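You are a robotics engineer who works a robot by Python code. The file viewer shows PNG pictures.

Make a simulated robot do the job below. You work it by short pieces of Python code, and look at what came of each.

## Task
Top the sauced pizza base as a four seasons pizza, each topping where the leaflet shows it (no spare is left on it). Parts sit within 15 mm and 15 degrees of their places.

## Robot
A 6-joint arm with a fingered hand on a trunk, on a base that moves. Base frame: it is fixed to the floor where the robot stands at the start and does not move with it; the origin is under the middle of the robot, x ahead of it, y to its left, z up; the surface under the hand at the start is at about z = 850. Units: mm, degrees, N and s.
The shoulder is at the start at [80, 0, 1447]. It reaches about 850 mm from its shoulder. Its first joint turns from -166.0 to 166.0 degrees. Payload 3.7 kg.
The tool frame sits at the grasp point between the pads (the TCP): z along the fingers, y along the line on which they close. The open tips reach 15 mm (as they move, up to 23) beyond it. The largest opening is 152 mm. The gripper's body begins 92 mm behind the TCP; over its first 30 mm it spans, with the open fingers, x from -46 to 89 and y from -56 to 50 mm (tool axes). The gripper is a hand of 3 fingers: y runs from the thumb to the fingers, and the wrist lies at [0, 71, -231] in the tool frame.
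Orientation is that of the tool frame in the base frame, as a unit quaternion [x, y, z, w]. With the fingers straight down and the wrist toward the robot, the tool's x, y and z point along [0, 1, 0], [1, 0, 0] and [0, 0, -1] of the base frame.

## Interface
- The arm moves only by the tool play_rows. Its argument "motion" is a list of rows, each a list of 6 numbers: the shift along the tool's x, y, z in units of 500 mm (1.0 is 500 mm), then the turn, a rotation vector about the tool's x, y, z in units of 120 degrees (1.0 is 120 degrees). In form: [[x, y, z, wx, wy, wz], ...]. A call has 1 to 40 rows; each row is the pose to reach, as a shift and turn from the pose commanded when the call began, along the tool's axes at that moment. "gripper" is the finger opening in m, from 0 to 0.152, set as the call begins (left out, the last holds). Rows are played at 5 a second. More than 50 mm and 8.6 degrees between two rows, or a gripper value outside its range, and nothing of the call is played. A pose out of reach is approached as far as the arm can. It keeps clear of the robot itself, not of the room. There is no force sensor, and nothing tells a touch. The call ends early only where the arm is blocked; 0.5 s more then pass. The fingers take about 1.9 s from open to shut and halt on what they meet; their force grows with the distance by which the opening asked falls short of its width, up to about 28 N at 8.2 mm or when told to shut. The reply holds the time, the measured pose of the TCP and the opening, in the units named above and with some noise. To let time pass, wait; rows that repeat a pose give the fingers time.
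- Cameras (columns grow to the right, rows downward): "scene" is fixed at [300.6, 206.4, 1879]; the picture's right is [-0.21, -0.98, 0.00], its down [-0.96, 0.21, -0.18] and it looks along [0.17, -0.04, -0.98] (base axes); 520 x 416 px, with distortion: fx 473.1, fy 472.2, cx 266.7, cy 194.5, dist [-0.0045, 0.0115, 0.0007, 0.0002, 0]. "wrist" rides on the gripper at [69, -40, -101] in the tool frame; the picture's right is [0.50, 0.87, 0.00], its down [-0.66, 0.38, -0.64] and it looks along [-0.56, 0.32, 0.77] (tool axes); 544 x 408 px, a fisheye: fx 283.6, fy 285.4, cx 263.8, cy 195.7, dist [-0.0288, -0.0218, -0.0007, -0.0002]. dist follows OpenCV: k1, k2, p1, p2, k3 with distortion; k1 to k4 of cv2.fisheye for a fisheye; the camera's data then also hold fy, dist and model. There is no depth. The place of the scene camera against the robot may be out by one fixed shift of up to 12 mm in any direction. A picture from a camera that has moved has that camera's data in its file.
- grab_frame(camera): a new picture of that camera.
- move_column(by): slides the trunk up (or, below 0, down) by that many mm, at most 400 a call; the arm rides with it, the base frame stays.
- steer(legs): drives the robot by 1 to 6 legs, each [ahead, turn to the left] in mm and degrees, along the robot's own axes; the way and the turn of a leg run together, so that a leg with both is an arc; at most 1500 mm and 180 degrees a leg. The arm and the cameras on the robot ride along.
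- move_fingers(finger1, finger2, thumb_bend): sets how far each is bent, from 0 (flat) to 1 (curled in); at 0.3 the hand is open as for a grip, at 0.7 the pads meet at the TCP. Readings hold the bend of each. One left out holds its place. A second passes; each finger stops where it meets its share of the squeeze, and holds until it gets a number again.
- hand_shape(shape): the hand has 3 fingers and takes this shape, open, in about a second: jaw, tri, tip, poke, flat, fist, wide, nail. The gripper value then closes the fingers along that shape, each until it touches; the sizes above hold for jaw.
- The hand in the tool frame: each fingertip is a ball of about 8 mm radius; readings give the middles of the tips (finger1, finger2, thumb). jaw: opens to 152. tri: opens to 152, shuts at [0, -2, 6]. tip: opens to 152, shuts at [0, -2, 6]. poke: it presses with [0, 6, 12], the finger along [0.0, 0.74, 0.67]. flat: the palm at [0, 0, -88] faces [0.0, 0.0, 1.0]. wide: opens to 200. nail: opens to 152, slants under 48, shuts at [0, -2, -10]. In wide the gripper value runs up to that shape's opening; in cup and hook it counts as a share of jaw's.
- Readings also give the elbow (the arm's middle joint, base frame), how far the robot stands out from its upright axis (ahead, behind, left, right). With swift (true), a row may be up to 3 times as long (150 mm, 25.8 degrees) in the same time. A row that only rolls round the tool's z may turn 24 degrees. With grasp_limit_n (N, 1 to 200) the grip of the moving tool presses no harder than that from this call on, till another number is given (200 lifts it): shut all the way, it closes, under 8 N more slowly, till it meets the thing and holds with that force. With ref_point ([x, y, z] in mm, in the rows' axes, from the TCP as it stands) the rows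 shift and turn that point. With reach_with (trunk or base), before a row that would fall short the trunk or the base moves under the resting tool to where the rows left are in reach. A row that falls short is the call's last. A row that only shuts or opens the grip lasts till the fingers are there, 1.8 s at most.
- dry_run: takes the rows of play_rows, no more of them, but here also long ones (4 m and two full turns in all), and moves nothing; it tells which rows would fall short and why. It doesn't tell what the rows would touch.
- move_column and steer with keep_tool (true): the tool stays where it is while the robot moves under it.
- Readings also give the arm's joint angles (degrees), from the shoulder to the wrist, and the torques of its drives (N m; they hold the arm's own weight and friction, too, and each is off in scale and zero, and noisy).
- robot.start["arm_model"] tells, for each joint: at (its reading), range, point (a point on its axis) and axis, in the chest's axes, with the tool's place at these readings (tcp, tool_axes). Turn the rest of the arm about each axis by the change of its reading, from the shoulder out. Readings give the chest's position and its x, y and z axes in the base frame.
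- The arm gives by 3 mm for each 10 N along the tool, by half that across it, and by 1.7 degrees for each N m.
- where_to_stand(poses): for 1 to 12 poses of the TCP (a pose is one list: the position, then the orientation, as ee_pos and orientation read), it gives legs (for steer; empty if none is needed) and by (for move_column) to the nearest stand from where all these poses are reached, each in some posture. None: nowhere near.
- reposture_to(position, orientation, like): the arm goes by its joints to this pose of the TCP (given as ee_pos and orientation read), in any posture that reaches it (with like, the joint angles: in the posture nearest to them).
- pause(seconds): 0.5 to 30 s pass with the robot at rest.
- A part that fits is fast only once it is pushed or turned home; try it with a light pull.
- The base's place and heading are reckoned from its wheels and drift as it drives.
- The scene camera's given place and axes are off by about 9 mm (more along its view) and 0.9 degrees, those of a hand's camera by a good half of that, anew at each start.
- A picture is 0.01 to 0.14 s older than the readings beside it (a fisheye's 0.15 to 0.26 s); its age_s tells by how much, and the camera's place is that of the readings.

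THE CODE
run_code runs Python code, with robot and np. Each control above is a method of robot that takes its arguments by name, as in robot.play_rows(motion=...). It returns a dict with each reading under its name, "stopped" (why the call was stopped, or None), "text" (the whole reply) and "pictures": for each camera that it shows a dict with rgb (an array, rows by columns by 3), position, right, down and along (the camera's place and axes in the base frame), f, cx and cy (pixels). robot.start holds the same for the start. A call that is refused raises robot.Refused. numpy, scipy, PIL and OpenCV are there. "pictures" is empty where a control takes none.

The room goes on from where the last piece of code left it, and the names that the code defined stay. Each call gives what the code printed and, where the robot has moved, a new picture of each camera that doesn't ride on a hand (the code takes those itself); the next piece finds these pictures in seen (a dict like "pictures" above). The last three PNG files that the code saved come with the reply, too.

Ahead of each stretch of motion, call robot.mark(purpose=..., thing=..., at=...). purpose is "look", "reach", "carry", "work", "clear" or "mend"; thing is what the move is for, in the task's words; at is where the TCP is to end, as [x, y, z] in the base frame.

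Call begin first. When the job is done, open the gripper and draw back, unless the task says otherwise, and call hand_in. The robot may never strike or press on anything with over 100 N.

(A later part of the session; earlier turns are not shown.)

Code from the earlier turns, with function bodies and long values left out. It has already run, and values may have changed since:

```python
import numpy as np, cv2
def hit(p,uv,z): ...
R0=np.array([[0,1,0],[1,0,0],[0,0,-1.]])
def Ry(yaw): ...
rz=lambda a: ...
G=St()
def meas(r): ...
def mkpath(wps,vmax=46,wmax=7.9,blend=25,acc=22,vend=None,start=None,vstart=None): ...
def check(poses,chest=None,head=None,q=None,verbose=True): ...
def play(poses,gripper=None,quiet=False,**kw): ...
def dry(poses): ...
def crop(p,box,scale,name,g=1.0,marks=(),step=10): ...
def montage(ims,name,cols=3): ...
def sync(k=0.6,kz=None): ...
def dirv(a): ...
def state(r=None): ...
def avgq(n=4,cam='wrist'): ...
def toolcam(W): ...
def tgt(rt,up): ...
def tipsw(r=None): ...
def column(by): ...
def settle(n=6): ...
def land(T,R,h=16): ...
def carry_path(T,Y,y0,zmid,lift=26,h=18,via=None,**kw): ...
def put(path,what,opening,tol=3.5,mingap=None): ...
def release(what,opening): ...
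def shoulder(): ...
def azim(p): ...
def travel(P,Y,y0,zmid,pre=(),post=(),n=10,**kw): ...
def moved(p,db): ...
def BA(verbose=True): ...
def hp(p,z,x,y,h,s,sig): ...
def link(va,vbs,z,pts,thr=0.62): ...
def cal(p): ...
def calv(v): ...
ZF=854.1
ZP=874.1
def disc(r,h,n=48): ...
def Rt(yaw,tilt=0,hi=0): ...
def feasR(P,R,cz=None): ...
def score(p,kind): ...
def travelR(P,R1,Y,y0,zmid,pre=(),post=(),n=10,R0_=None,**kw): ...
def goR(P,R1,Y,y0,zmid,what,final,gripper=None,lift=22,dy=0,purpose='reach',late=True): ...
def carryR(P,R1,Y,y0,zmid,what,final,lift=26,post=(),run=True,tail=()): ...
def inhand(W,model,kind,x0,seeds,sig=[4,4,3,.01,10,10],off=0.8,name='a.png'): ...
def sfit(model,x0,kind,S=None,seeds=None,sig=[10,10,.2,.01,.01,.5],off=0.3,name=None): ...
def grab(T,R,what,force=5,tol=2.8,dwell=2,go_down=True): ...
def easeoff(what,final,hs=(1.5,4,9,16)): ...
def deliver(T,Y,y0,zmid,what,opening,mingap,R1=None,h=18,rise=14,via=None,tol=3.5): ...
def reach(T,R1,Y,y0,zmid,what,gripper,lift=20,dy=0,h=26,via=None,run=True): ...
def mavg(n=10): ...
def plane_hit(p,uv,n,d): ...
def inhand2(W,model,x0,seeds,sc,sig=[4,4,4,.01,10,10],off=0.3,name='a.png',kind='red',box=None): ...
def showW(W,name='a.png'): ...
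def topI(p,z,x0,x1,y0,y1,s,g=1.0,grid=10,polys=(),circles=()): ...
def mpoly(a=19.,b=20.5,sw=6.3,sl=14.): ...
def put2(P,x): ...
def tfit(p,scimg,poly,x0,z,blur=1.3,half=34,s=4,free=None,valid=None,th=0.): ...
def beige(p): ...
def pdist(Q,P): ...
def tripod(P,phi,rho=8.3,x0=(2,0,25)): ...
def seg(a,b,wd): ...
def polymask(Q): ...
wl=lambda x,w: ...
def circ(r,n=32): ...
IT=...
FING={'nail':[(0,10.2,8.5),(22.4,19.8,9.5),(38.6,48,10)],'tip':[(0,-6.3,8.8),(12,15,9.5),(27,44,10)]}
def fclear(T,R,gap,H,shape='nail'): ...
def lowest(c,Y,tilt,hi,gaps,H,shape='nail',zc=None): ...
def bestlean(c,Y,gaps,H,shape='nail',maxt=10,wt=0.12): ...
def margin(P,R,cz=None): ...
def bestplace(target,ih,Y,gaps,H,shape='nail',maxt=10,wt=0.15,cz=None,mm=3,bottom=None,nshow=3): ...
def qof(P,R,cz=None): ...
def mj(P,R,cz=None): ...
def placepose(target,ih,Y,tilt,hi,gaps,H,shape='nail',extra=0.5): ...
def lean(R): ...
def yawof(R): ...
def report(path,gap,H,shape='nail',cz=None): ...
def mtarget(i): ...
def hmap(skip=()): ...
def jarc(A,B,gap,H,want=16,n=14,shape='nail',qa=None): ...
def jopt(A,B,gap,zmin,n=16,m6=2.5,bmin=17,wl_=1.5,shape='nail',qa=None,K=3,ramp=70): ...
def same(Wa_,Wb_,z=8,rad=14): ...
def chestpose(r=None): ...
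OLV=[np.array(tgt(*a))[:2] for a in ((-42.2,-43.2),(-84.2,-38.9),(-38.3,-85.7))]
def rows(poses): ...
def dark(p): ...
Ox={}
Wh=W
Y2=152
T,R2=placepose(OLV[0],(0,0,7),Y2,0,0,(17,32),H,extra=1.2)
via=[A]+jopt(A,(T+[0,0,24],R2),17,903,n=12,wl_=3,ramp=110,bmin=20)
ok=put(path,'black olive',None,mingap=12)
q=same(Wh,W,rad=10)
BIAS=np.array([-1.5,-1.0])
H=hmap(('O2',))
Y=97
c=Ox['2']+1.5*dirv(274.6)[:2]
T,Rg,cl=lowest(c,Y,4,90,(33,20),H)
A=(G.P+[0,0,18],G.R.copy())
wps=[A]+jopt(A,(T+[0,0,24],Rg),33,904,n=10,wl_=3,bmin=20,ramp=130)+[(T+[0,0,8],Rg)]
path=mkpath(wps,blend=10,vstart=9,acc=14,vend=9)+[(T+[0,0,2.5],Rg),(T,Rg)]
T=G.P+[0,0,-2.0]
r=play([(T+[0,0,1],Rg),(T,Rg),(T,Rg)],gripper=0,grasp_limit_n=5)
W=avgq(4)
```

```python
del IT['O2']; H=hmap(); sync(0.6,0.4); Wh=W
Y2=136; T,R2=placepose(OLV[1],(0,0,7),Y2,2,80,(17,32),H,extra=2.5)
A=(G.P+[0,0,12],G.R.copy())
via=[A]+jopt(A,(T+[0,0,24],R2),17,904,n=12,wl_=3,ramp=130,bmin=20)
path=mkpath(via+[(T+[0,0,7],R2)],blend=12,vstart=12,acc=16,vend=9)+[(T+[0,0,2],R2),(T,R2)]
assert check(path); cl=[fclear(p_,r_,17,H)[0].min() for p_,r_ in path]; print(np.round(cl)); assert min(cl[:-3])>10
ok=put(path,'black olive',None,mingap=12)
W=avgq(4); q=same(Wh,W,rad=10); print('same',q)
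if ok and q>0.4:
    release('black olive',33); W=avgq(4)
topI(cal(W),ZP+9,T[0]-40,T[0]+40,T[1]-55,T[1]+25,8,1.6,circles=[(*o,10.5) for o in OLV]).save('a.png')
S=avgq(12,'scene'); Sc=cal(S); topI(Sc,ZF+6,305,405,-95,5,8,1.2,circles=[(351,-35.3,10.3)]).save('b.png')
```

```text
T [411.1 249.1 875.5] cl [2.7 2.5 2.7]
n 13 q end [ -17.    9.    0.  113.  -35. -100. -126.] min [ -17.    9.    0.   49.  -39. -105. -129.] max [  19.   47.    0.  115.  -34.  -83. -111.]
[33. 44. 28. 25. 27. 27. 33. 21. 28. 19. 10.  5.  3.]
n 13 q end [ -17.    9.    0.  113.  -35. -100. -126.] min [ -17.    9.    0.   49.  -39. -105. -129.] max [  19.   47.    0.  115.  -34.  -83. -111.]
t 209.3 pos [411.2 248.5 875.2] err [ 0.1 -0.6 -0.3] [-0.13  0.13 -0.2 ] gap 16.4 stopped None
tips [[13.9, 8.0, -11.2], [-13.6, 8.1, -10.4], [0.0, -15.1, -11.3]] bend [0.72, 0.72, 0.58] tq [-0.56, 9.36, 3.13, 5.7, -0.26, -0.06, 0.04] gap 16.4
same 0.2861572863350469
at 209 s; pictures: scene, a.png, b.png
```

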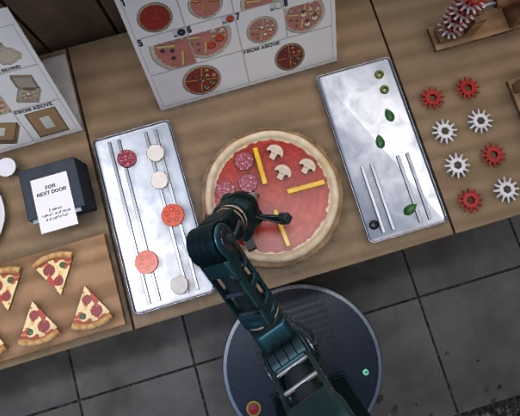

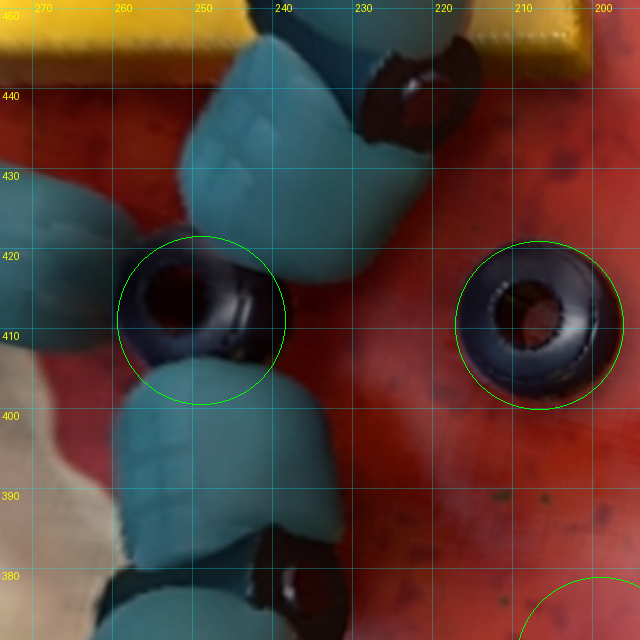

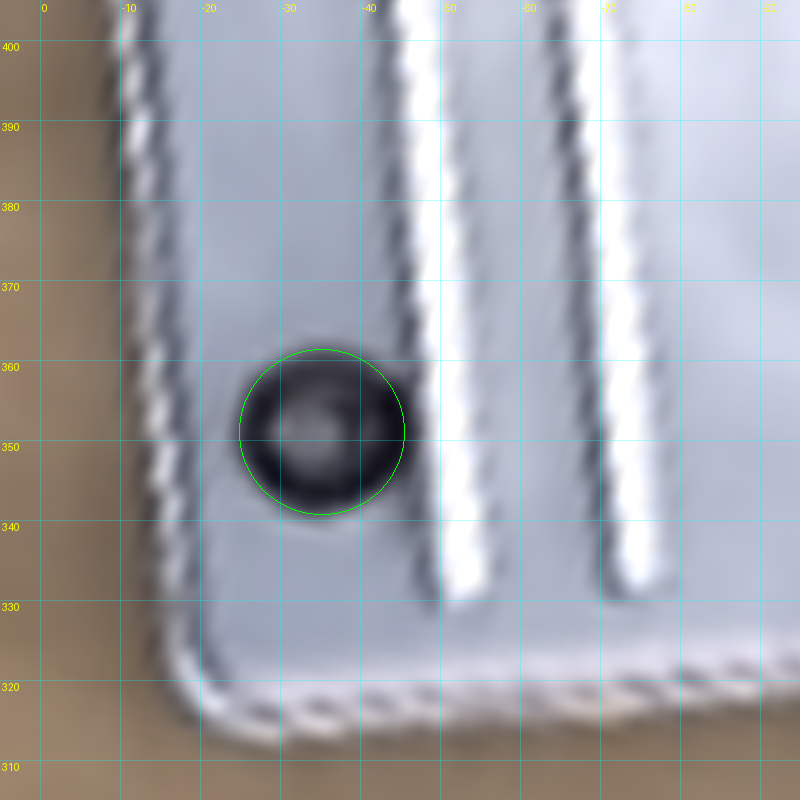

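```python
release('black olive',35); W=avgq(4)
topI(cal(W),ZP+9,370,450,194,274,8,1.6,circles=[(*o,10.5) for o in OLV]).save('a.png')
IT['o1']=(circ(10.5),(*OLV[1],0),ZP+10)
Ox['3']=np.array([351,-35.2]); IT['O3']=(circ(10.3),(*Ox['3'],0),ZF+9.5); H=hmap(('O3',))
for Yv in (90,95,100,105):
  for e_ in (6,7.5,9):
    c=Ox['3']-e_*dirv(Yv)[:2]; o=[]
    for tilt in (6,8,10,12,14):
        for hi in range(220,320,10):
            Tt,Rr,cl=lowest(c,Yv,tilt,hi,(35,),H)
            cl2=min(fclear(Tt,Rr,24,H)[0].min(),fclear(Tt,Rr,10,H)[0][2],fclear(Tt,Rr,0,H)[0][2])
            th=fclear(Tt,Rr,24,H)[1][:2,2]-ZF
            o.append((th.max()-cl2+0.05*tilt,tilt,hi,Tt,th,cl2,Rr))
    o.sort(key=lambda a:a[0]); b=o[0]
    print(Yv,e_,'lean',b[1],b[2],b[3].round(1),'tip h',b[4].round(1),'sink',round(b[5],1),feasR(b[3],b[6]))
```

```text
t 210.8 pos [411.2 248.4 875.3] err [ 0.1 -0.7 -0.2] [-0.13  0.13 -0.2 ] gap 34.8 stopped None
tips [[22.4, 13.1, -9.5], [-21.8, 13.6, -10.3], [0.3, -25.9, -9.4]]
90 6 lean 14 270 [351.  -43.7 859.1] tip h [12.5 12.5] sink 1.8  23(J6)
90 7.5 lean 14 270 [351.  -45.2 858.8] tip h [12.2 12.2] sink 1.6  24(J6)
90 9 lean 14 270 [351.  -46.7 859. ] tip h [12.3 12.3] sink 1.7  24(J6)
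95 6 lean 14 270 [351.5 -43.6 859.1] tip h [12.8 12.1] sink 1.8  26(J6)
95 7.5 lean 14 270 [351.7 -45.1 858.6] tip h [12.3 11.6] sink 1.3  26(J6)
95 9 lean 14 270 [351.8 -46.6 858.5] tip h [12.3 11.5] sink 1.3  27(J6)
100 6 lean 14 280 [352.5 -43.5 859.4] tip h [12.8 12.8] sink 1.9  31(J6)
100 7.5 lean 14 280 [352.7 -45.  859.3] tip h [12.7 12.7] sink 2.0  31(J6)
100 9 lean 14 280 [353.  -46.5 859.2] tip h [12.6 12.6] sink 2.0  31(J6)
105 6 lean 12 290 [353.3 -43.  859.4] tip h [12.9 13.5] sink 1.9  31(J4)
105 7.5 lean 12 290 [353.7 -44.4 859.2] tip h [12.7 13.4] sink 1.8  31(J4)
105 9 lean 12 280 [353.7 -46.  858.9] tip h [13.  12.4] sink 1.4  32(J4)
at 211 s; pictures: scene, a.png
```

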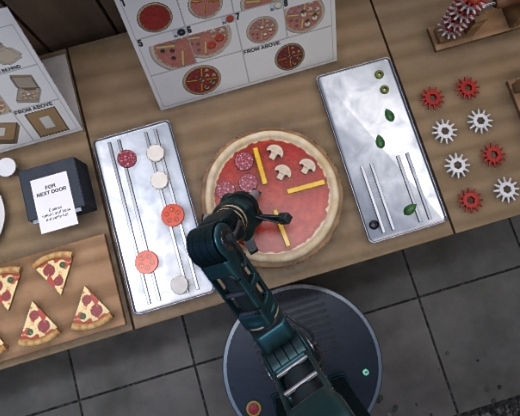

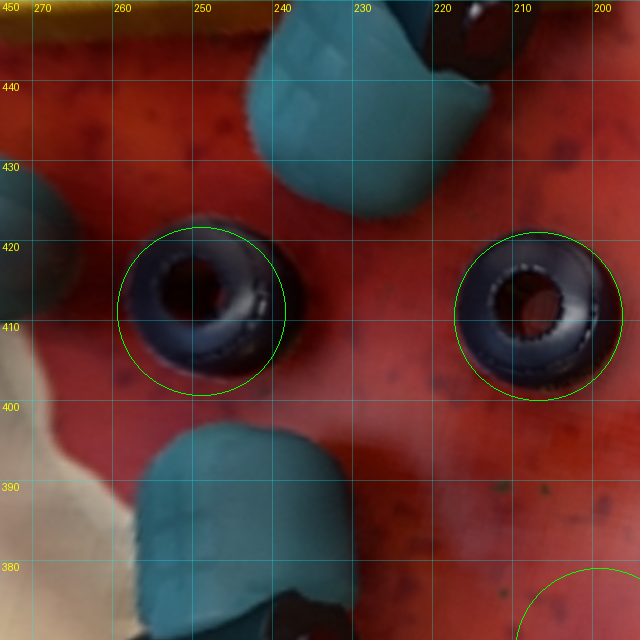

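```python
sync(0.6,0.6); Y=95; e_=7.5
T,Rg,cl=lowest(Ox['3']-e_*dirv(Y)[:2],Y,14,270,(35,),H); T0=T.copy(); T[:2]+=BIAS
A=(G.P+[0,0,18],G.R.copy())
wps=[A]+jopt(A,(T+[0,0,30],Rg),35,904,n=10,wl_=1,bmin=20,ramp=130)+[(T+[0,0,15],Rg)]
path=mkpath(wps,blend=10,vstart=9,acc=14,vend=6)
assert check(path); report(path,35,hmap()); r=dry(path)
if 'every row' in r['text']:
    robot.mark(purpose='reach',thing='black olive',at=[float(v) for v in np.round(T)])
    r=play(path); W=settle(6); state(); print(meas(G.last)[0]-G.P)
    showW(W,'b.png'); topI(cal(W),ZF+6.5,305,395,-85,5,10,1.3,circles=[(*Ox['3'],10.3)]+[(t[0],t[1],8.5) for t in fclear(T0,Rg,35,H)[1]],polys=[[(330,-49.2),(395,-43.9)],[(330,-55.7),(395,-50.4)],[(325,-22.7),(395,-17.1)],[(320.5,-25),(324,-70)]]).save('a.png')
```

```text
n 12 q end [  22.    3.    0.  114.  -49.  -91. -125.] min [ -17.    3.    0.  114.  -49. -108. -129.] max [  22.   10.    0.  125.  -35.  -91. -125.]
[411. 249. 884.] yaw  136 lean  2 J6  13 b101 clear 10
[409. 238. 897.] yaw  134 lean  2 J6  11 b103 clear 16
[404. 210. 905.] yaw  128 lean  1 J6   8 b106 clear 24
[396. 172. 911.] yaw  121 lean  3 J6   7 b109 clear 28
[388. 132. 913.] yaw  115 lean  5 J6   8 b111 clear 35
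[380.  91. 913.] yaw  109 lean  7 J6  10 b111 clear 30
[371.  51. 912.] yaw  103 lean  9 J6  12 b111 clear 34
[363.  11. 907.] yaw   99 lean 11 J6  15 b109 clear 28
[357. -19. 899.] yaw   97 lean 13 J6  18 b106 clear 42
[352. -40. 891.] yaw   95 lean 14 J6  21 b104 clear 30
[350. -46. 879.] yaw   95 lean 14 J6  24 b102 clear 20
[350. -46. 874.] yaw   95 lean 14 J6  24 b101 clear 15
every row is in reach
fingertips at the last pose, as now bent (base frame): [[327.0, -33.0, 880.0], [371.0, -30.0, 879.0], [353.0, -69.0, 889.0]]
t 213.7 pos [350.7 -45.  873.2] err [ 0.5  1.1 -0.4] [-0.13 -0.05 -0.03] gap 35.1 stopped None
tips [[22.4, 13.1, -9.5], [-21.8, 13.6, -10.3], [0.3, -25.9, -9.4]] bend [0.66, 0.66, 0.53] tq [-0.1, 8.88, 3.09, 6.19, -0.56, 0.07, 0.05] gap 35.1
[ 1.04633193  1.13906357 -0.08798178]
at 214 s; pictures: scene, b.png, a.png
```

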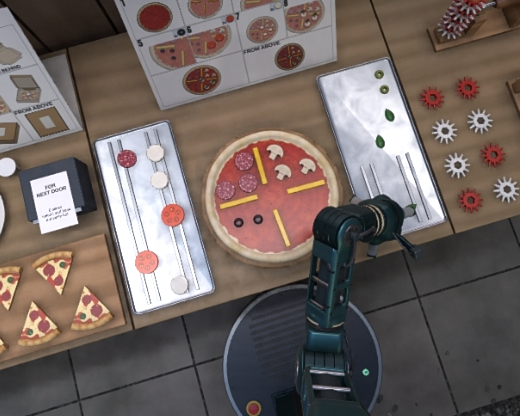

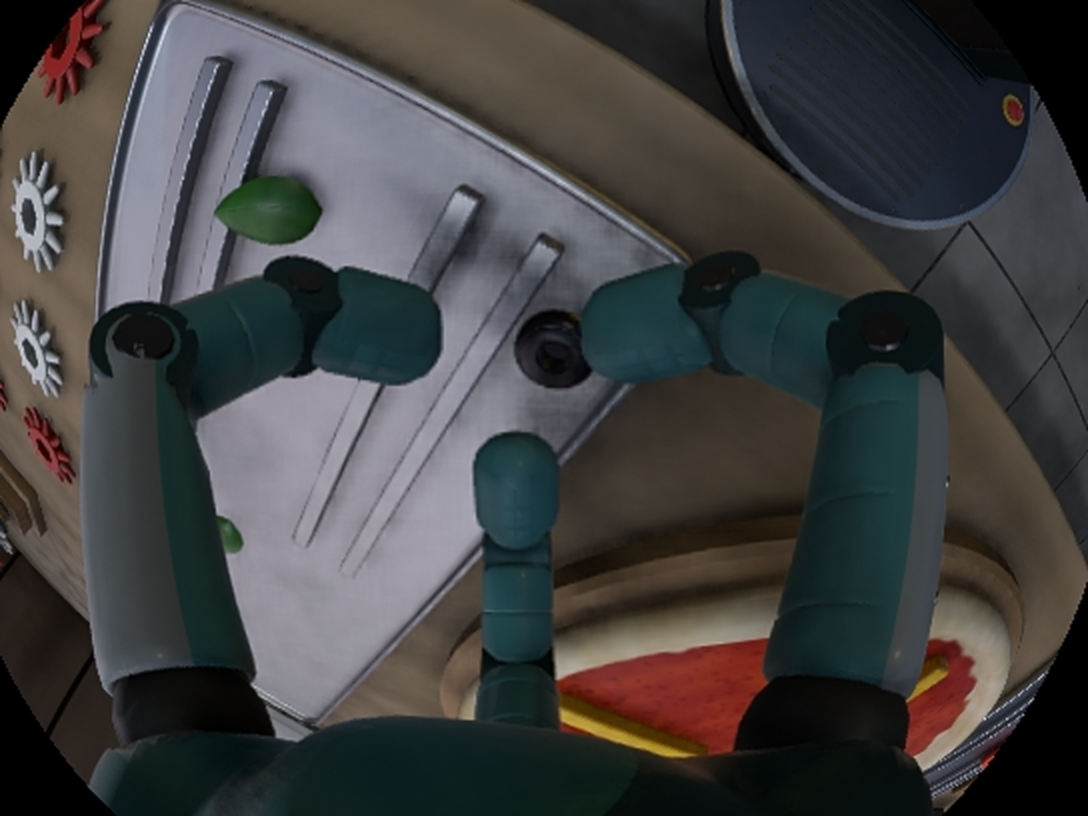

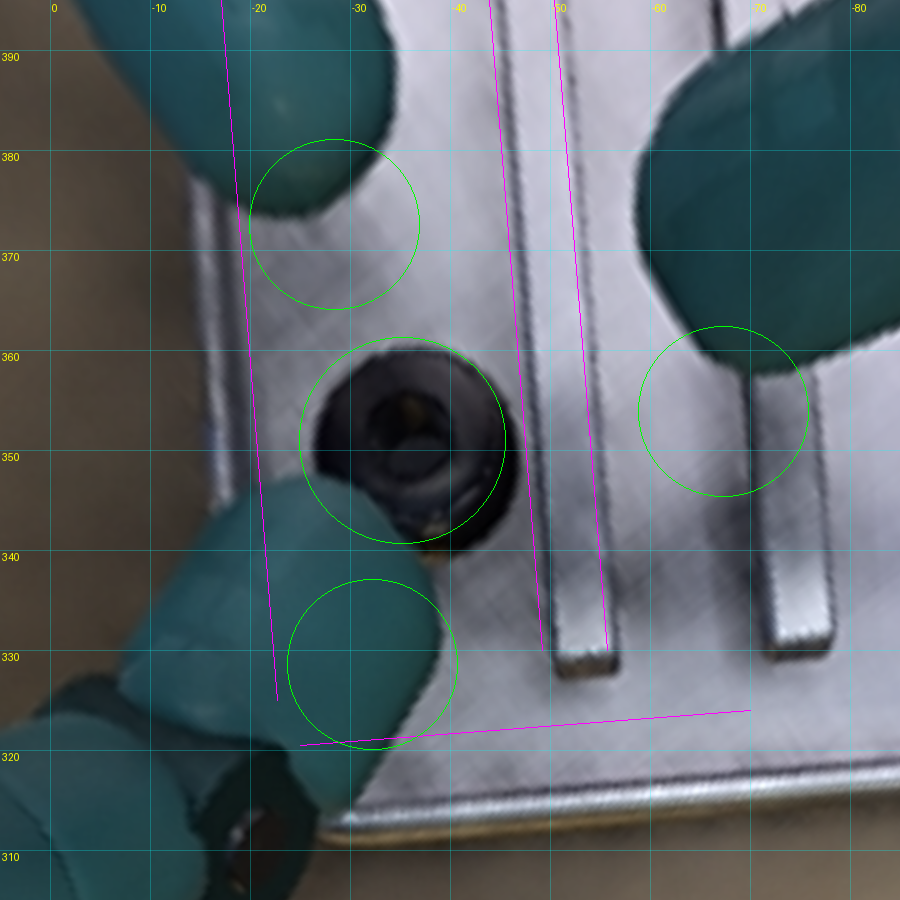

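```python
sync(0.8,0.6); T=T0+[-0.8,-1.4,-0.8]
robot.mark(purpose='reach',thing='black olive',at=[float(v) for v in np.round(T)])
r=play([(T+[0,0,8],Rg),(T+[0,0,2.5],Rg),(T,Rg)]); state(); print((tipsw()-[0,0,ZF]).round(1))
assert meas(r)[0][2]-T[2]<2.5
T=T+[0,0,-0.6]
r=play([(T,Rg)]*3,gripper=0,grasp_limit_n=5); state(); print((tipsw()-[0,0,ZF]).round(1))
W=avgq(2); showW(W,'a.png')
tp=np.array(r['fingertips']); sep=np.linalg.norm(tp[0]-tp[1]); print('sep',sep)
if sep>24:
    easeoff('black olive',[*OLV[2],874],hs=(2,7,14,22))
W=avgq(4); showW(W,'b.png')
```

```text
t 215.0 pos [351.1 -47.1 858.5] err [ 0.2 -0.6  0.7] [-0.01 -0.37  0.12] gap 35.0 stopped None
tips [[22.4, 13.1, -9.5], [-21.8, 13.6, -10.3], [0.3, -25.9, -9.4]] bend [0.66, 0.66, 0.53] tq [0.28, 7.02, 2.74, 4.88, -0.34, -0.09, -0.02] gap 35.0
[[327.6 -34.1  10.8]
 [371.6 -29.6  10.8]
 [353.  -69.9  19.8]]
t 217.1 pos [350.1 -47.2 857.4] err [-0.8 -0.7  0.2] [ 0.21 -0.    0.2 ] gap 12.6 stopped None
tips [[17.8, 9.0, -10.2], [-16.8, 10.1, -10.5], [-0.5, -6.0, -10.8]] bend [0.7, 0.7, 0.89] tq [-0.24, 7.42, 3.17, 5.23, -0.17, -0.2, -0.04] gap 12.6
[[331.6 -37.6  11.4]
 [365.9 -33.4  10.8]
 [351.1 -50.4  15.2]]
sep 34.6187810299554
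t 218.4 pos [352.6 -47.1 879.2] err [ 1.7 -0.6  0. ] [ 0.21 -0.    0.2 ] gap 11.9 stopped None
tips [[16.5, 10.4, -10.4], [-17.5, 9.9, -10.1], [0.0, -6.8, -12.2]] bend [0.7, 0.7, 0.9] tq [-0.04, 9.24, 3.15, 5.79, -0.64, -0.03, -0.06] gap 11.9
at 218 s; pictures: scene, a.png, b.png
```

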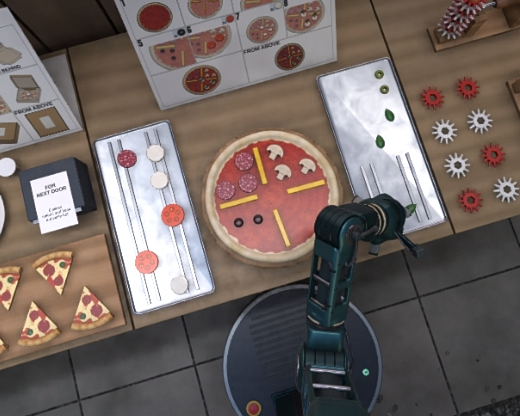

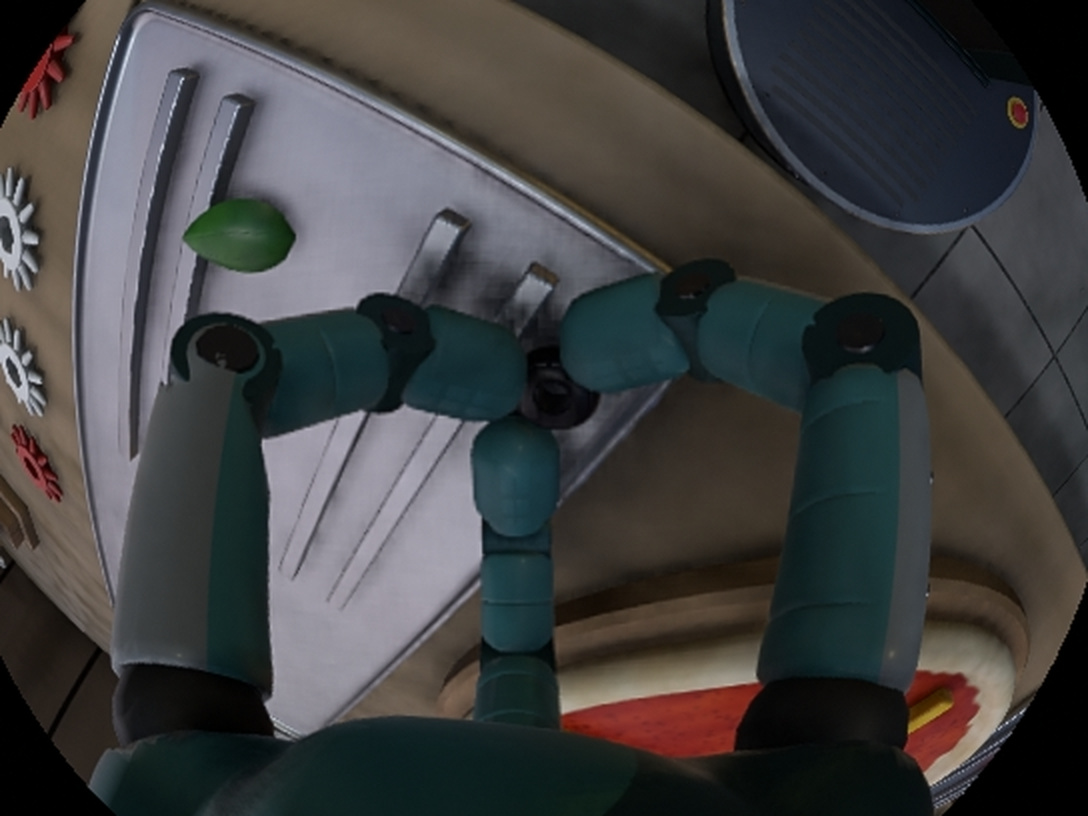

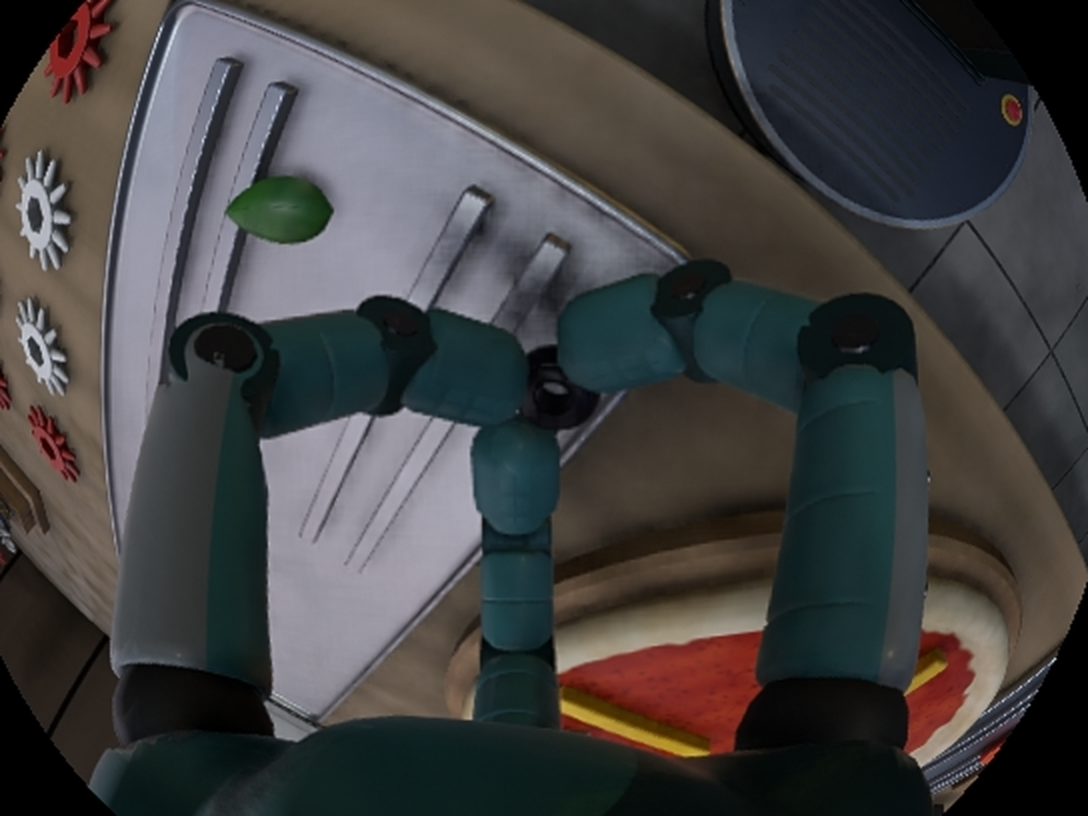

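```python
tc=toolcam(W); ih=hit(tc,[[276.3,196.5]],10.5)[0]; print(ih); ih[2]=6
del IT['O3']; H=hmap(); sync(0.6,0.4); Wh=W
for Yv in (130,140,150,160):
    for tl in (8,12):
        Tt,Rr=placepose(OLV[2],ih,Yv,tl,Yv+178,(24,37),H,extra=1.5); print('   ',Yv,tl,feasR(Tt,Rr),'olive bottom',(Tt+Rr@R0.T@ih)[2]-4.75-ZP)
```

```text
[ 8.37904088  3.02483319 10.5       ]
T [376.6 194.  879.8] cl [1.5 5.4 6.4]
    130 8  15(J6) olive bottom 5.749674606498957
T [376.8 193.7 881.7] cl [ 1.5  6.2 10.6]
    130 12  16(J6) olive bottom 7.0485488003519094
T [377.4 195.5 878.6] cl [1.5 4.2 8.3]
    140 8  22(J6) olive bottom 4.5595985459232224
T [377.6 195.3 880.7] cl [ 1.5  5.2 12.3]
    140 12  23(J4) olive bottom 6.028512924995198
T [377.8 197.1 876.7] cl [1.5 2.2 6.9]
    150 8  21(J4) olive bottom 2.59973759056561
T [378.1 196.9 878.8] cl [ 1.5  3.3 10.3]
    150 12  20(J4) olive bottom 4.082563315676225
T [378.  198.7 875.9] cl [1.7 1.5 1.8]
    160 8  19(J4) olive bottom 1.8845826222891446
T [378.3 198.6 877. ] cl [1.8 1.5 4.8]
    160 12  18(J4) olive bottom 2.332515293330289
at 218 s; pictures: none, as the robot has not moved
```

```python
ih=np.array([9.8,1.2,5]); Y2=157
T,R2=placepose(OLV[2],ih,Y2,11,Y2+178,(24,37),H,extra=1.5)
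A=(G.P+[0,0,12],G.R.copy())
via=[A]+jopt(A,(T+[0,0,24],R2),24,904,n=12,wl_=0.3,ramp=130,bmin=20)
path=mkpath(via+[(T+[0,0,7],R2)],blend=12,vstart=12,acc=16,vend=9)+[(T+[0,0,2],R2),(T,R2)]
assert check(path); cl=[fclear(p_,r_,24,H)[0].min() for p_,r_ in path]; print(np.round(cl)); assert min(cl[:-3])>10
ok=put(path,'black olive',None)
W=avgq(4); tp=np.array(G.last['fingertips']); sep=np.linalg.norm(tp[0]-tp[1]); print('sep',sep)
ims=[crop(toolcam(w_),(230,150,320,235),5,None,2.2,[],step=20) for w_ in (Wh,W)]
if ok and sep>31:
    release('black olive',38); W=avgq(4)
montage(ims,'b.png',2)
topI(cal(W),ZP+9,335,435,165,265,8,1.6,circles=[(*o,10.5) for o in OLV]).save('a.png')
```

```text
T [378.6 196.  876.8] cl [1.8 1.5 8. ]
n 14 q end [ -14.   -8.    0.  128.  -32.  -80. -144.] min [ -14.   -8.    0.  117.  -49.  -94. -147.] max [  22.    4.    0.  133.  -32.  -80. -128.]
[33. 42. 35. 31. 35. 26. 27. 27. 24. 28. 18.  9.  4.  2.]
n 14 q end [ -14.   -8.    0.  128.  -32.  -80. -144.] min [ -14.   -8.    0.  117.  -49.  -94. -147.] max [  22.    4.    0.  133.  -32.  -80. -128.]
t 221.6 pos [377.2 195.2 876.6] err [-1.4 -0.8 -0.2] [ 0.03 -0.27 -0.34] gap 11.9 stopped None
tips [[16.5, 10.4, -10.4], [-17.5, 9.9, -10.1], [0.0, -6.8, -12.2]] bend [0.7, 0.7, 0.9] tq [-0.38, 4.82, 2.86, 4.92, -0.17, 0.09, 0.1] gap 11.9
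sep 34.00499963240699
t 223.0 pos [377.3 196.8 875.9] err [-1.3  0.8 -0.9] [ 0.06 -0.12 -0.34] gap 39.7 stopped None
tips [[25.6, 15.4, -10.1], [-24.4, 15.0, -9.4], [0.2, -27.2, -9.5]]
at 223 s; pictures: scene, b.png, a.png
```

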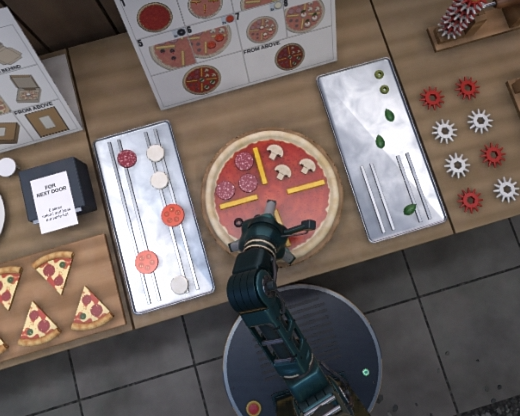

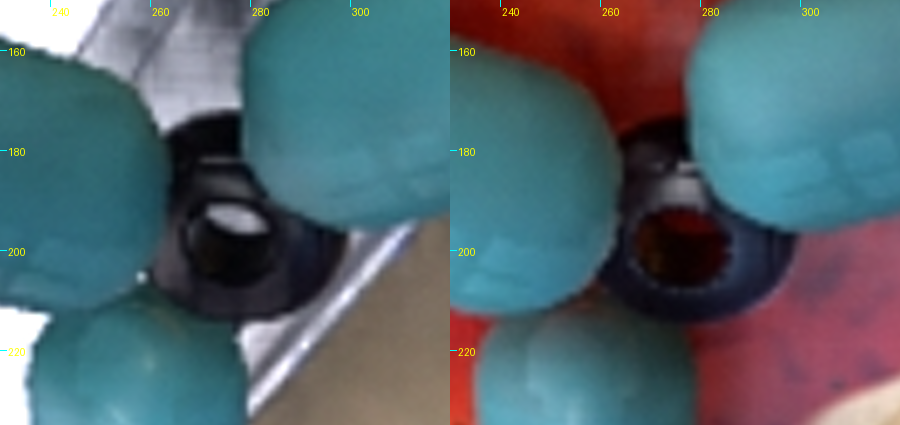

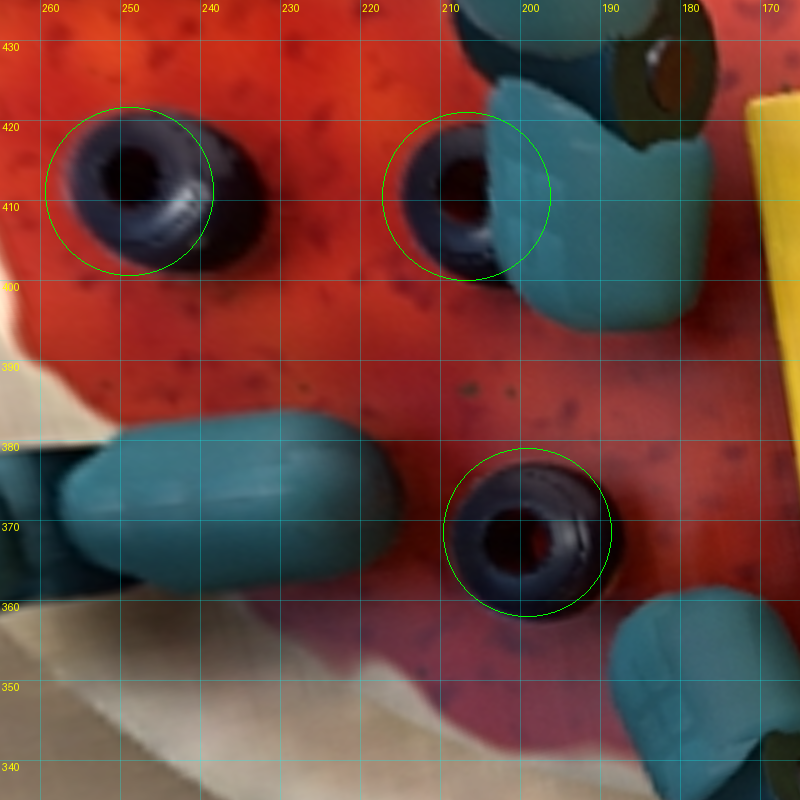

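```python
IT['o2']=(circ(10.5),(367.5,199.5,0),ZP+10)
for nm,uv in (('distal',(163,141.5)),('mid',(82.5,169))): print(nm,plane_hit(tc,uv,np.array([0,1.,0]),10).round(1))
S=avgq(12,'scene'); Sc=cal(S)
topI(Sc,ZF+13,280,640,345,505,4.5).save('a.png')
TOM=[np.array(tgt(82,-37))[:2],np.array(tgt(36.8,-81.8))[:2]]; print(TOM)
TD=disc(25,7); Tx={}
for k,x0 in (('1',[460.5,388.5]),('2',[372.5,460.5])):
    try: Tx[k]=sfit(TD,[*x0,ZF+10,0,0,0],'red',S=S,seeds=[[x0[0]+18,x0[1],ZF+13]],sig=[10,10,.2,.01,.01,.01])
    except Exception as e: print(k,e)
```

```text
distal [-43.4  10.   17.4]
mid [-61.5  10.   46.3]
[array([427.43568291,  83.45437351]), array([378.86672086, 124.57779659])]
fit [460.2 387.1 864.1  -0.    0.   -0. ] med res 0.09 n 91
fit [372.2 459.1 864.1  -0.    0.   -0. ] med res 0.48 n 91
at 223 s; pictures: a.png
```

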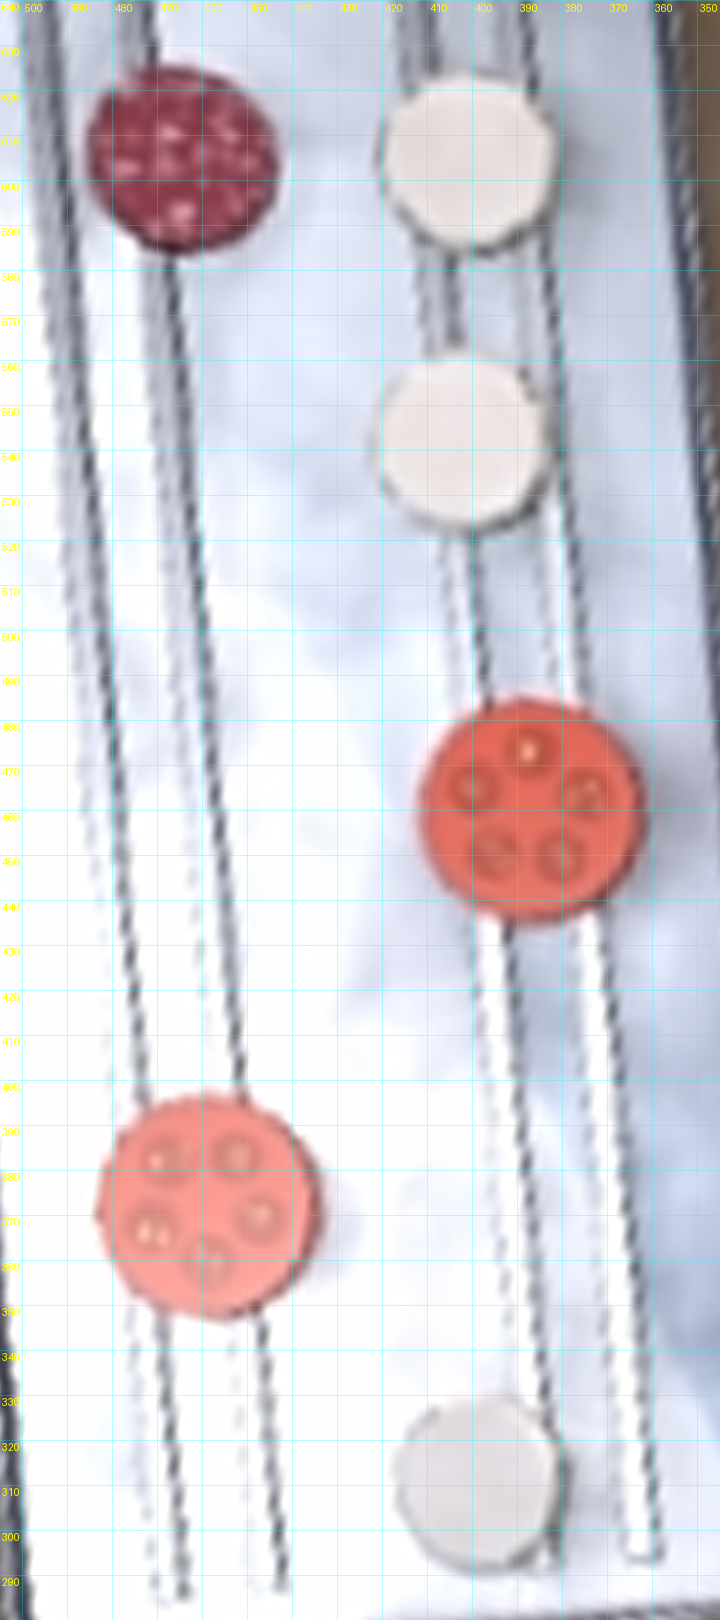

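```python
FING['tip']=[(0,-6.3,8.8),(8.5,17.4,9.5),(26.6,46.3,10)]
TT=[TOM[0]+[-2.5,0],TOM[1]]
IT['T1']=(circ(25),(460.3,387.8,0),ZF+13.5); IT['T2']=(circ(25),(372.3,459.8,0),ZF+13.5)
def scanplace(tg,ys,gaps,Hh,shape='tip',ih=(0,0,-7),**kw):
    for Yv in ys:
        print('  yaw',Yv,end=' ')
        try: bestplace(tg,ih,Yv,gaps,Hh,shape=shape,mm=2,nshow=1,wt=0.3,maxt=6,**kw)
        except IndexError: print('none')
for first in (0,1):
    print('first t%d'%first); scanplace(TT[first],range(100,170,10),(48,57),hmap())
    IT['tt']=(circ(25),(*TT[first],0),ZP+7); print('then t%d'%(1-first)); scanplace(TT[1-first],range(100,170,10),(48,57),hmap()); del IT['tt']
for k in '12':
    Hh=hmap(('T'+k,))
    for Yv in (125,140,155,170,185):
        Tt,Rr,cl=lowest(np.array(IT['T'+k][1][:2]),Yv,0,0,(62,48),Hh,'tip'); print('T'+k,Yv,'min tip h',round(Tt[2]-6.3-ZF,1),feasR(np.r_[Tt[:2],873],Rr),feasR(np.r_[Tt[:2],915],Rr))
```

```text
first t0
  yaw 100 lean 2 320 T [424.7  83.6 896. ] cl [5.6 0.  0.1] margin 8.0
  yaw 110 lean 4 0 T [424.4  83.5 893.7] cl [2. 0. 0.] margin 15.0
  yaw 120 lean 2 0 T [424.7  83.5 890.6] cl [0.2 0.  0.3] margin 19.0
  yaw 130 lean 2 320 T [424.7  83.6 890.5] cl [0.5 0.9 0. ] margin 23.0
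  yaw 140 lean 6 300 T [424.6  84.1 892.3] cl [0.  0.2 0. ] margin 20.0
  yaw 150 lean 6 280 T [424.8  84.2 893.7] cl [0.1 0.8 0. ] margin 10.0
  yaw 160 none
then t1
  yaw 100 lean 2 60 T [378.7 124.4 890.6] cl [0.  2.4 0.4] margin 2.0
  yaw 110 lean 4 140 T [379.2 124.3 892. ] cl [0.3 0.  0.6] margin 4.0
  yaw 120 lean 0 0 T [378.9 124.6 896.3] cl [0.  0.7 1.3] margin 11.0
  yaw 130 lean 0 0 T [378.9 124.6 897.5] cl [0.  1.3 1.3] margin 15.0
  yaw 140 lean 2 200 T [379.1 124.7 896.8] cl [0.2 0.  0. ] margin 18.0
  yaw 150 lean 2 200 T [379.1 124.7 896.9] cl [0.  0.2 0.1] margin 13.0
  yaw 160 lean 2 200 T [379.1 124.7 896.7] cl [0.  0.3 1.4] margin 4.0
first t1
  yaw 100 lean 2 60 T [378.7 124.4 890.6] cl [0.  2.4 0.4] margin 2.0
  yaw 110 lean 4 140 T [379.2 124.3 892. ] cl [0.3 0.  0.6] margin 4.0
  yaw 120 lean 2 140 T [379.1 124.4 895.4] cl [0.1 0.  5. ] margin 9.0
  yaw 130 lean 6 140 T [379.4 124.1 894.9] cl [0.  0.1 2. ] margin 11.0
  yaw 140 lean 4 160 T [379.3 124.4 896. ] cl [0.  0.2 4.4] margin 16.0
  yaw 150 lean 4 180 T [379.4 124.6 896.2] cl [0.3 0.  4.8] margin 13.0
  yaw 160 lean 4 180 T [379.4 124.6 895.9] cl [0.  0.1 4.4] margin 4.0
then t0
  yaw 100 lean 2 320 T [424.7  83.6 896. ] cl [1.2 0.  0.1] margin 8.0
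  yaw 110 lean 4 0 T [424.4  83.5 893.7] cl [2. 0. 0.] margin 15.0
  yaw 120 lean 2 0 T [424.7  83.5 890.6] cl [0.2 0.  0.3] margin 19.0
  yaw 130 lean 2 320 T [424.7  83.6 890.5] cl [0.5 0.9 0. ] margin 23.0
  yaw 140 lean 6 300 T [424.6  84.1 892.3] cl [0.  0.2 0. ] margin 20.0
  yaw 150 lean 6 280 T [424.8  84.2 893.7] cl [0.1 0.8 0. ] margin 10.0
  yaw 160 none
T1 125 min tip h 12.8   9(J6)   3(J6)
T1 140 min tip h 15.3  17(J6)  10(J6)
T1 155 min tip h 14.9  24(J6)  17(J6)
T1 170 min tip h 15.3  30(J6)  23(J6)
T1 185 min tip h 13.1  17(J7)  15(J7)
T2 125 min tip h 15.2  -1(J6)  -7(J6)
T2 140 min tip h 15.2   6(J6)   1(J6)
T2 155 min tip h 12.4  14(J6)   8(J6)
T2 170 min tip h 15.3  21(J6)  15(J6)
T2 185 min tip h 15.2  28(J6)  21(J6)
at 223 s; pictures: none, as the robot has not moved
```

```python
sync(0.6,0.6); c=np.array(IT['T1'][1][:2]); Y=126; Rg=Ry(Y); T=np.r_[c,ZF+12.8+6.3]
A=(G.P+[0,0,20],G.R.copy()); B=(np.r_[c+[-3,-6],914.],Ry(138))
path=mkpath([A,(np.array([415,280,916.]),Rt(150,4,335)),B],blend=14,vstart=9,acc=14,vend=12)
assert check(path); print(np.round([fclear(p_,r_,40,hmap())[0].min() for p_,r_ in path]))
robot.mark(purpose='reach',thing='tomato slice',at=[float(v) for v in np.round(T)])
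r=play(path); assert not r['stopped']
G.last=robot.hand_shape(shape='tip'); state()
P0=G.P.copy(); path=[]
for f,dz in zip((.15,.35,.55,.75,.9,1,1,1,1),(40,38.5,36,32,26,18,9,3,0)):
    path.append((np.r_[P0[:2]+f*(T[:2]-P0[:2]),T[2]+dz],Ry(138+f*(Y-138))))
assert check(path)
r=play(path,gripper=63); state(); print((tipsw()-[0,0,ZF]).round(1))
W=avgq(3); showW(W,'b.png'); topI(toolcam(W),ZF+13.5-meas(r)[0][2],-50,50,-50,50,7,1.4,circles=[(0,0,25)]).save('a.png')
```

```text
n 8 q end [ -32.   28.    0.   91.  -41. -106. -117.] min [ -32.   -7.    0.   91.  -41. -106. -145.] max [ -14.   28.    0.  130.  -32.  -81. -117.]
[ 9. 15. 26. 37. 34. 49. 48. 48.]
t 225.1 pos [456.5 381.  912.4] err [-0.8 -0.8 -1.6] [-0.06 -0.15  0.26] gap 39.0 stopped None
tips [[71.0, 41.3, 7.6], [-71.2, 40.7, 7.0], [-0.1, -83.6, 7.3]] bend [0.31, 0.31, 0.32] tq [-0.23, 13.94, 2.94, 5.7, -0.39, -0.2, 0.07] gap 143.8
n 9 q end [ -32.   29.    0.   80.  -42. -105. -101.] min [ -32.   28.    0.   80.  -43. -109. -116.] max [ -32.   30.    0.   90.  -41. -105. -101.]
t 228.4 pos [459.5 387.3 873.1] err [-0.8 -0.5 -0.1] [-0.22 -0.07  0.11] gap 64.8 stopped None
tips [[32.8, 17.7, 5.8], [-33.0, 18.5, 5.6], [0.3, -41.4, 6.4]] bend [0.54, 0.54, 0.52] tq [-0.43, 14.41, 3.37, 6.09, -0.47, -0.34, 0.04] gap 64.8
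[[422.6 382.2  13.2]
 [475.3 421.7  13.3]
 [483.7 353.7  12.8]]
at 228 s; pictures: scene, b.png, a.png
```

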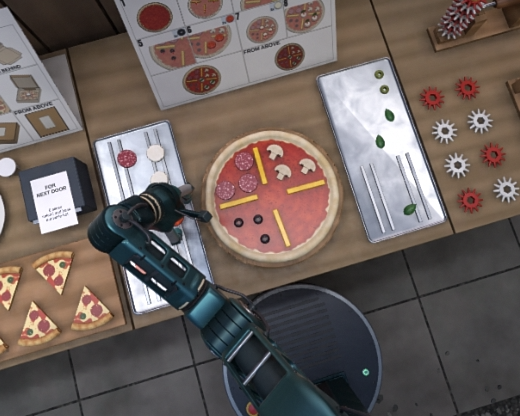

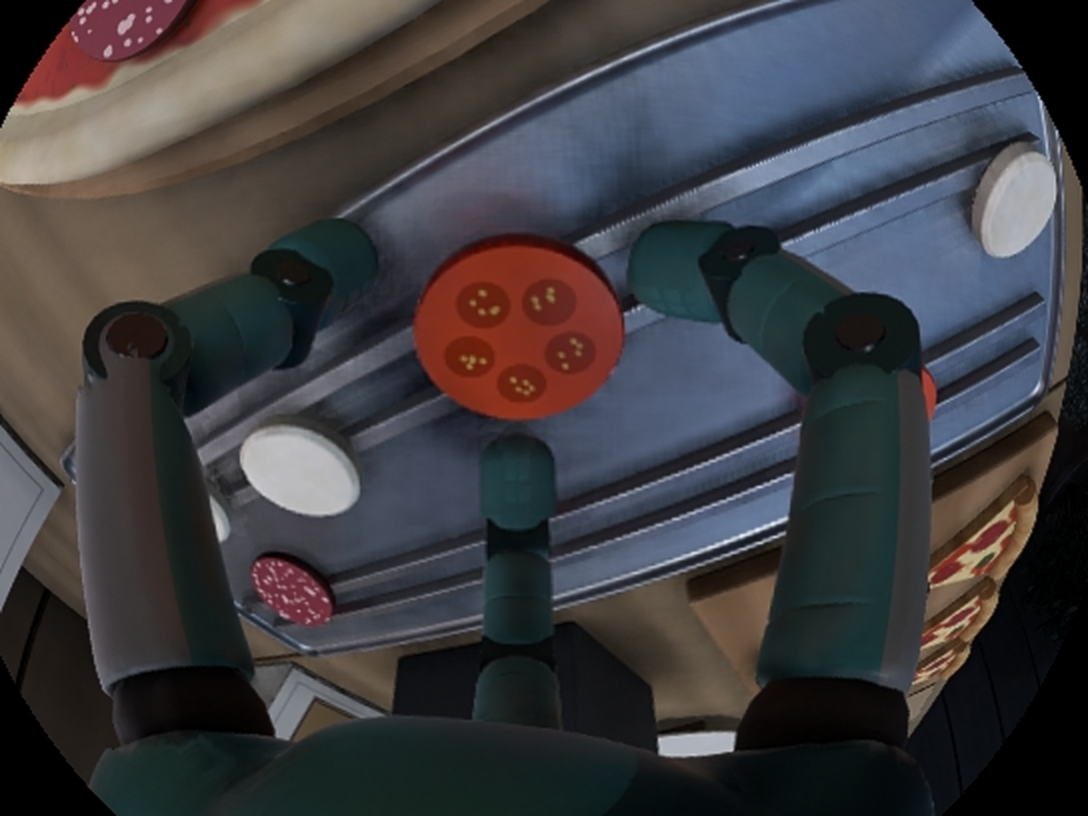

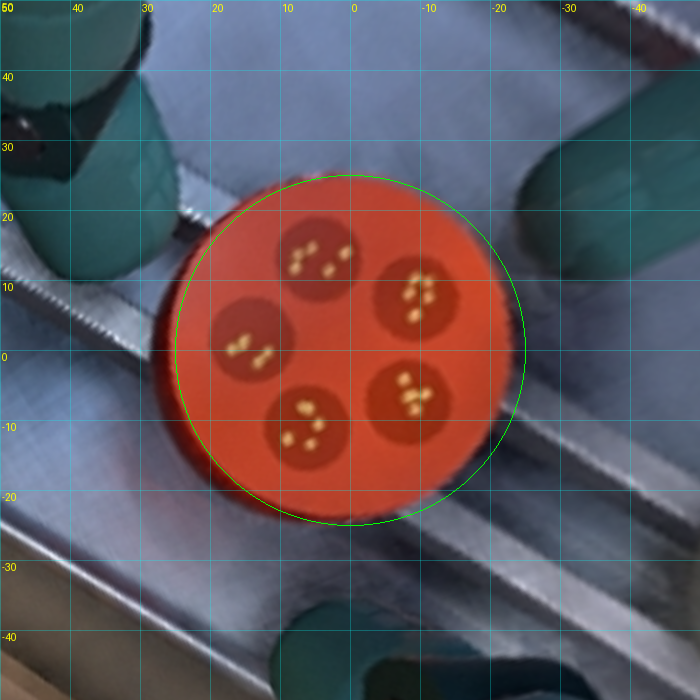

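```python
T=G.P+rz(Y)@np.array([0.3,0.8,-1.8])
robot.mark(purpose='reach',thing='tomato slice',at=[float(v) for v in np.round(T)])
r=play([(T+[0,0,0.8],Rg),(T,Rg),(T,Rg),(T,Rg)],gripper=0,grasp_limit_n=5); state(); print((tipsw()-[0,0,ZF]).round(1))
if G.last['finger_gap']>40:
    easeoff('tomato slice',[*TT[1],891],hs=(1.5,5,12,20))
W=avgq(4); showW(W,'b.png')
try: xi=inhand2(W,disc(24.5,6),[0,0,-8,0,0,0],[[18,0,-5]],score(W,'red')-0.08,off=0.3)
except Exception as e: print(e)
```

```text
t 229.5 pos [458.5 385.9 871.9] err [-1.  -1.7  0.5] [-0.22 -0.07  0.11] gap 45.0 stopped None
tips [[26.2, 15.4, 5.8], [-26.4, 14.7, 6.1], [-0.4, -31.7, 5.6]] bend [0.58, 0.59, 0.58] tq [-0.22, 13.7, 2.86, 5.37, -0.53, -0.2, 0.03] gap 45.0
[[428.3 382.9  12. ]
 [471.2 413.3  11.6]
 [477.5 360.5  12.3]]
t 230.8 pos [459.2 386.6 891.5] err [-0.3 -1.   0.1] [-0.11 -0.04  0.22] gap 45.0 stopped None
tips [[26.2, 15.4, 5.8], [-26.4, 14.7, 6.1], [-0.4, -31.7, 5.6]] bend [0.58, 0.59, 0.58] tq [-0.24, 15.19, 3.35, 5.5, -0.43, -0.19, 0.07] gap 45.0
fit [-1.5  0.2 -6.1 -0.  -1.6  1. ] med res 0.28 n 222
at 231 s; pictures: scene, b.png, a.png
```

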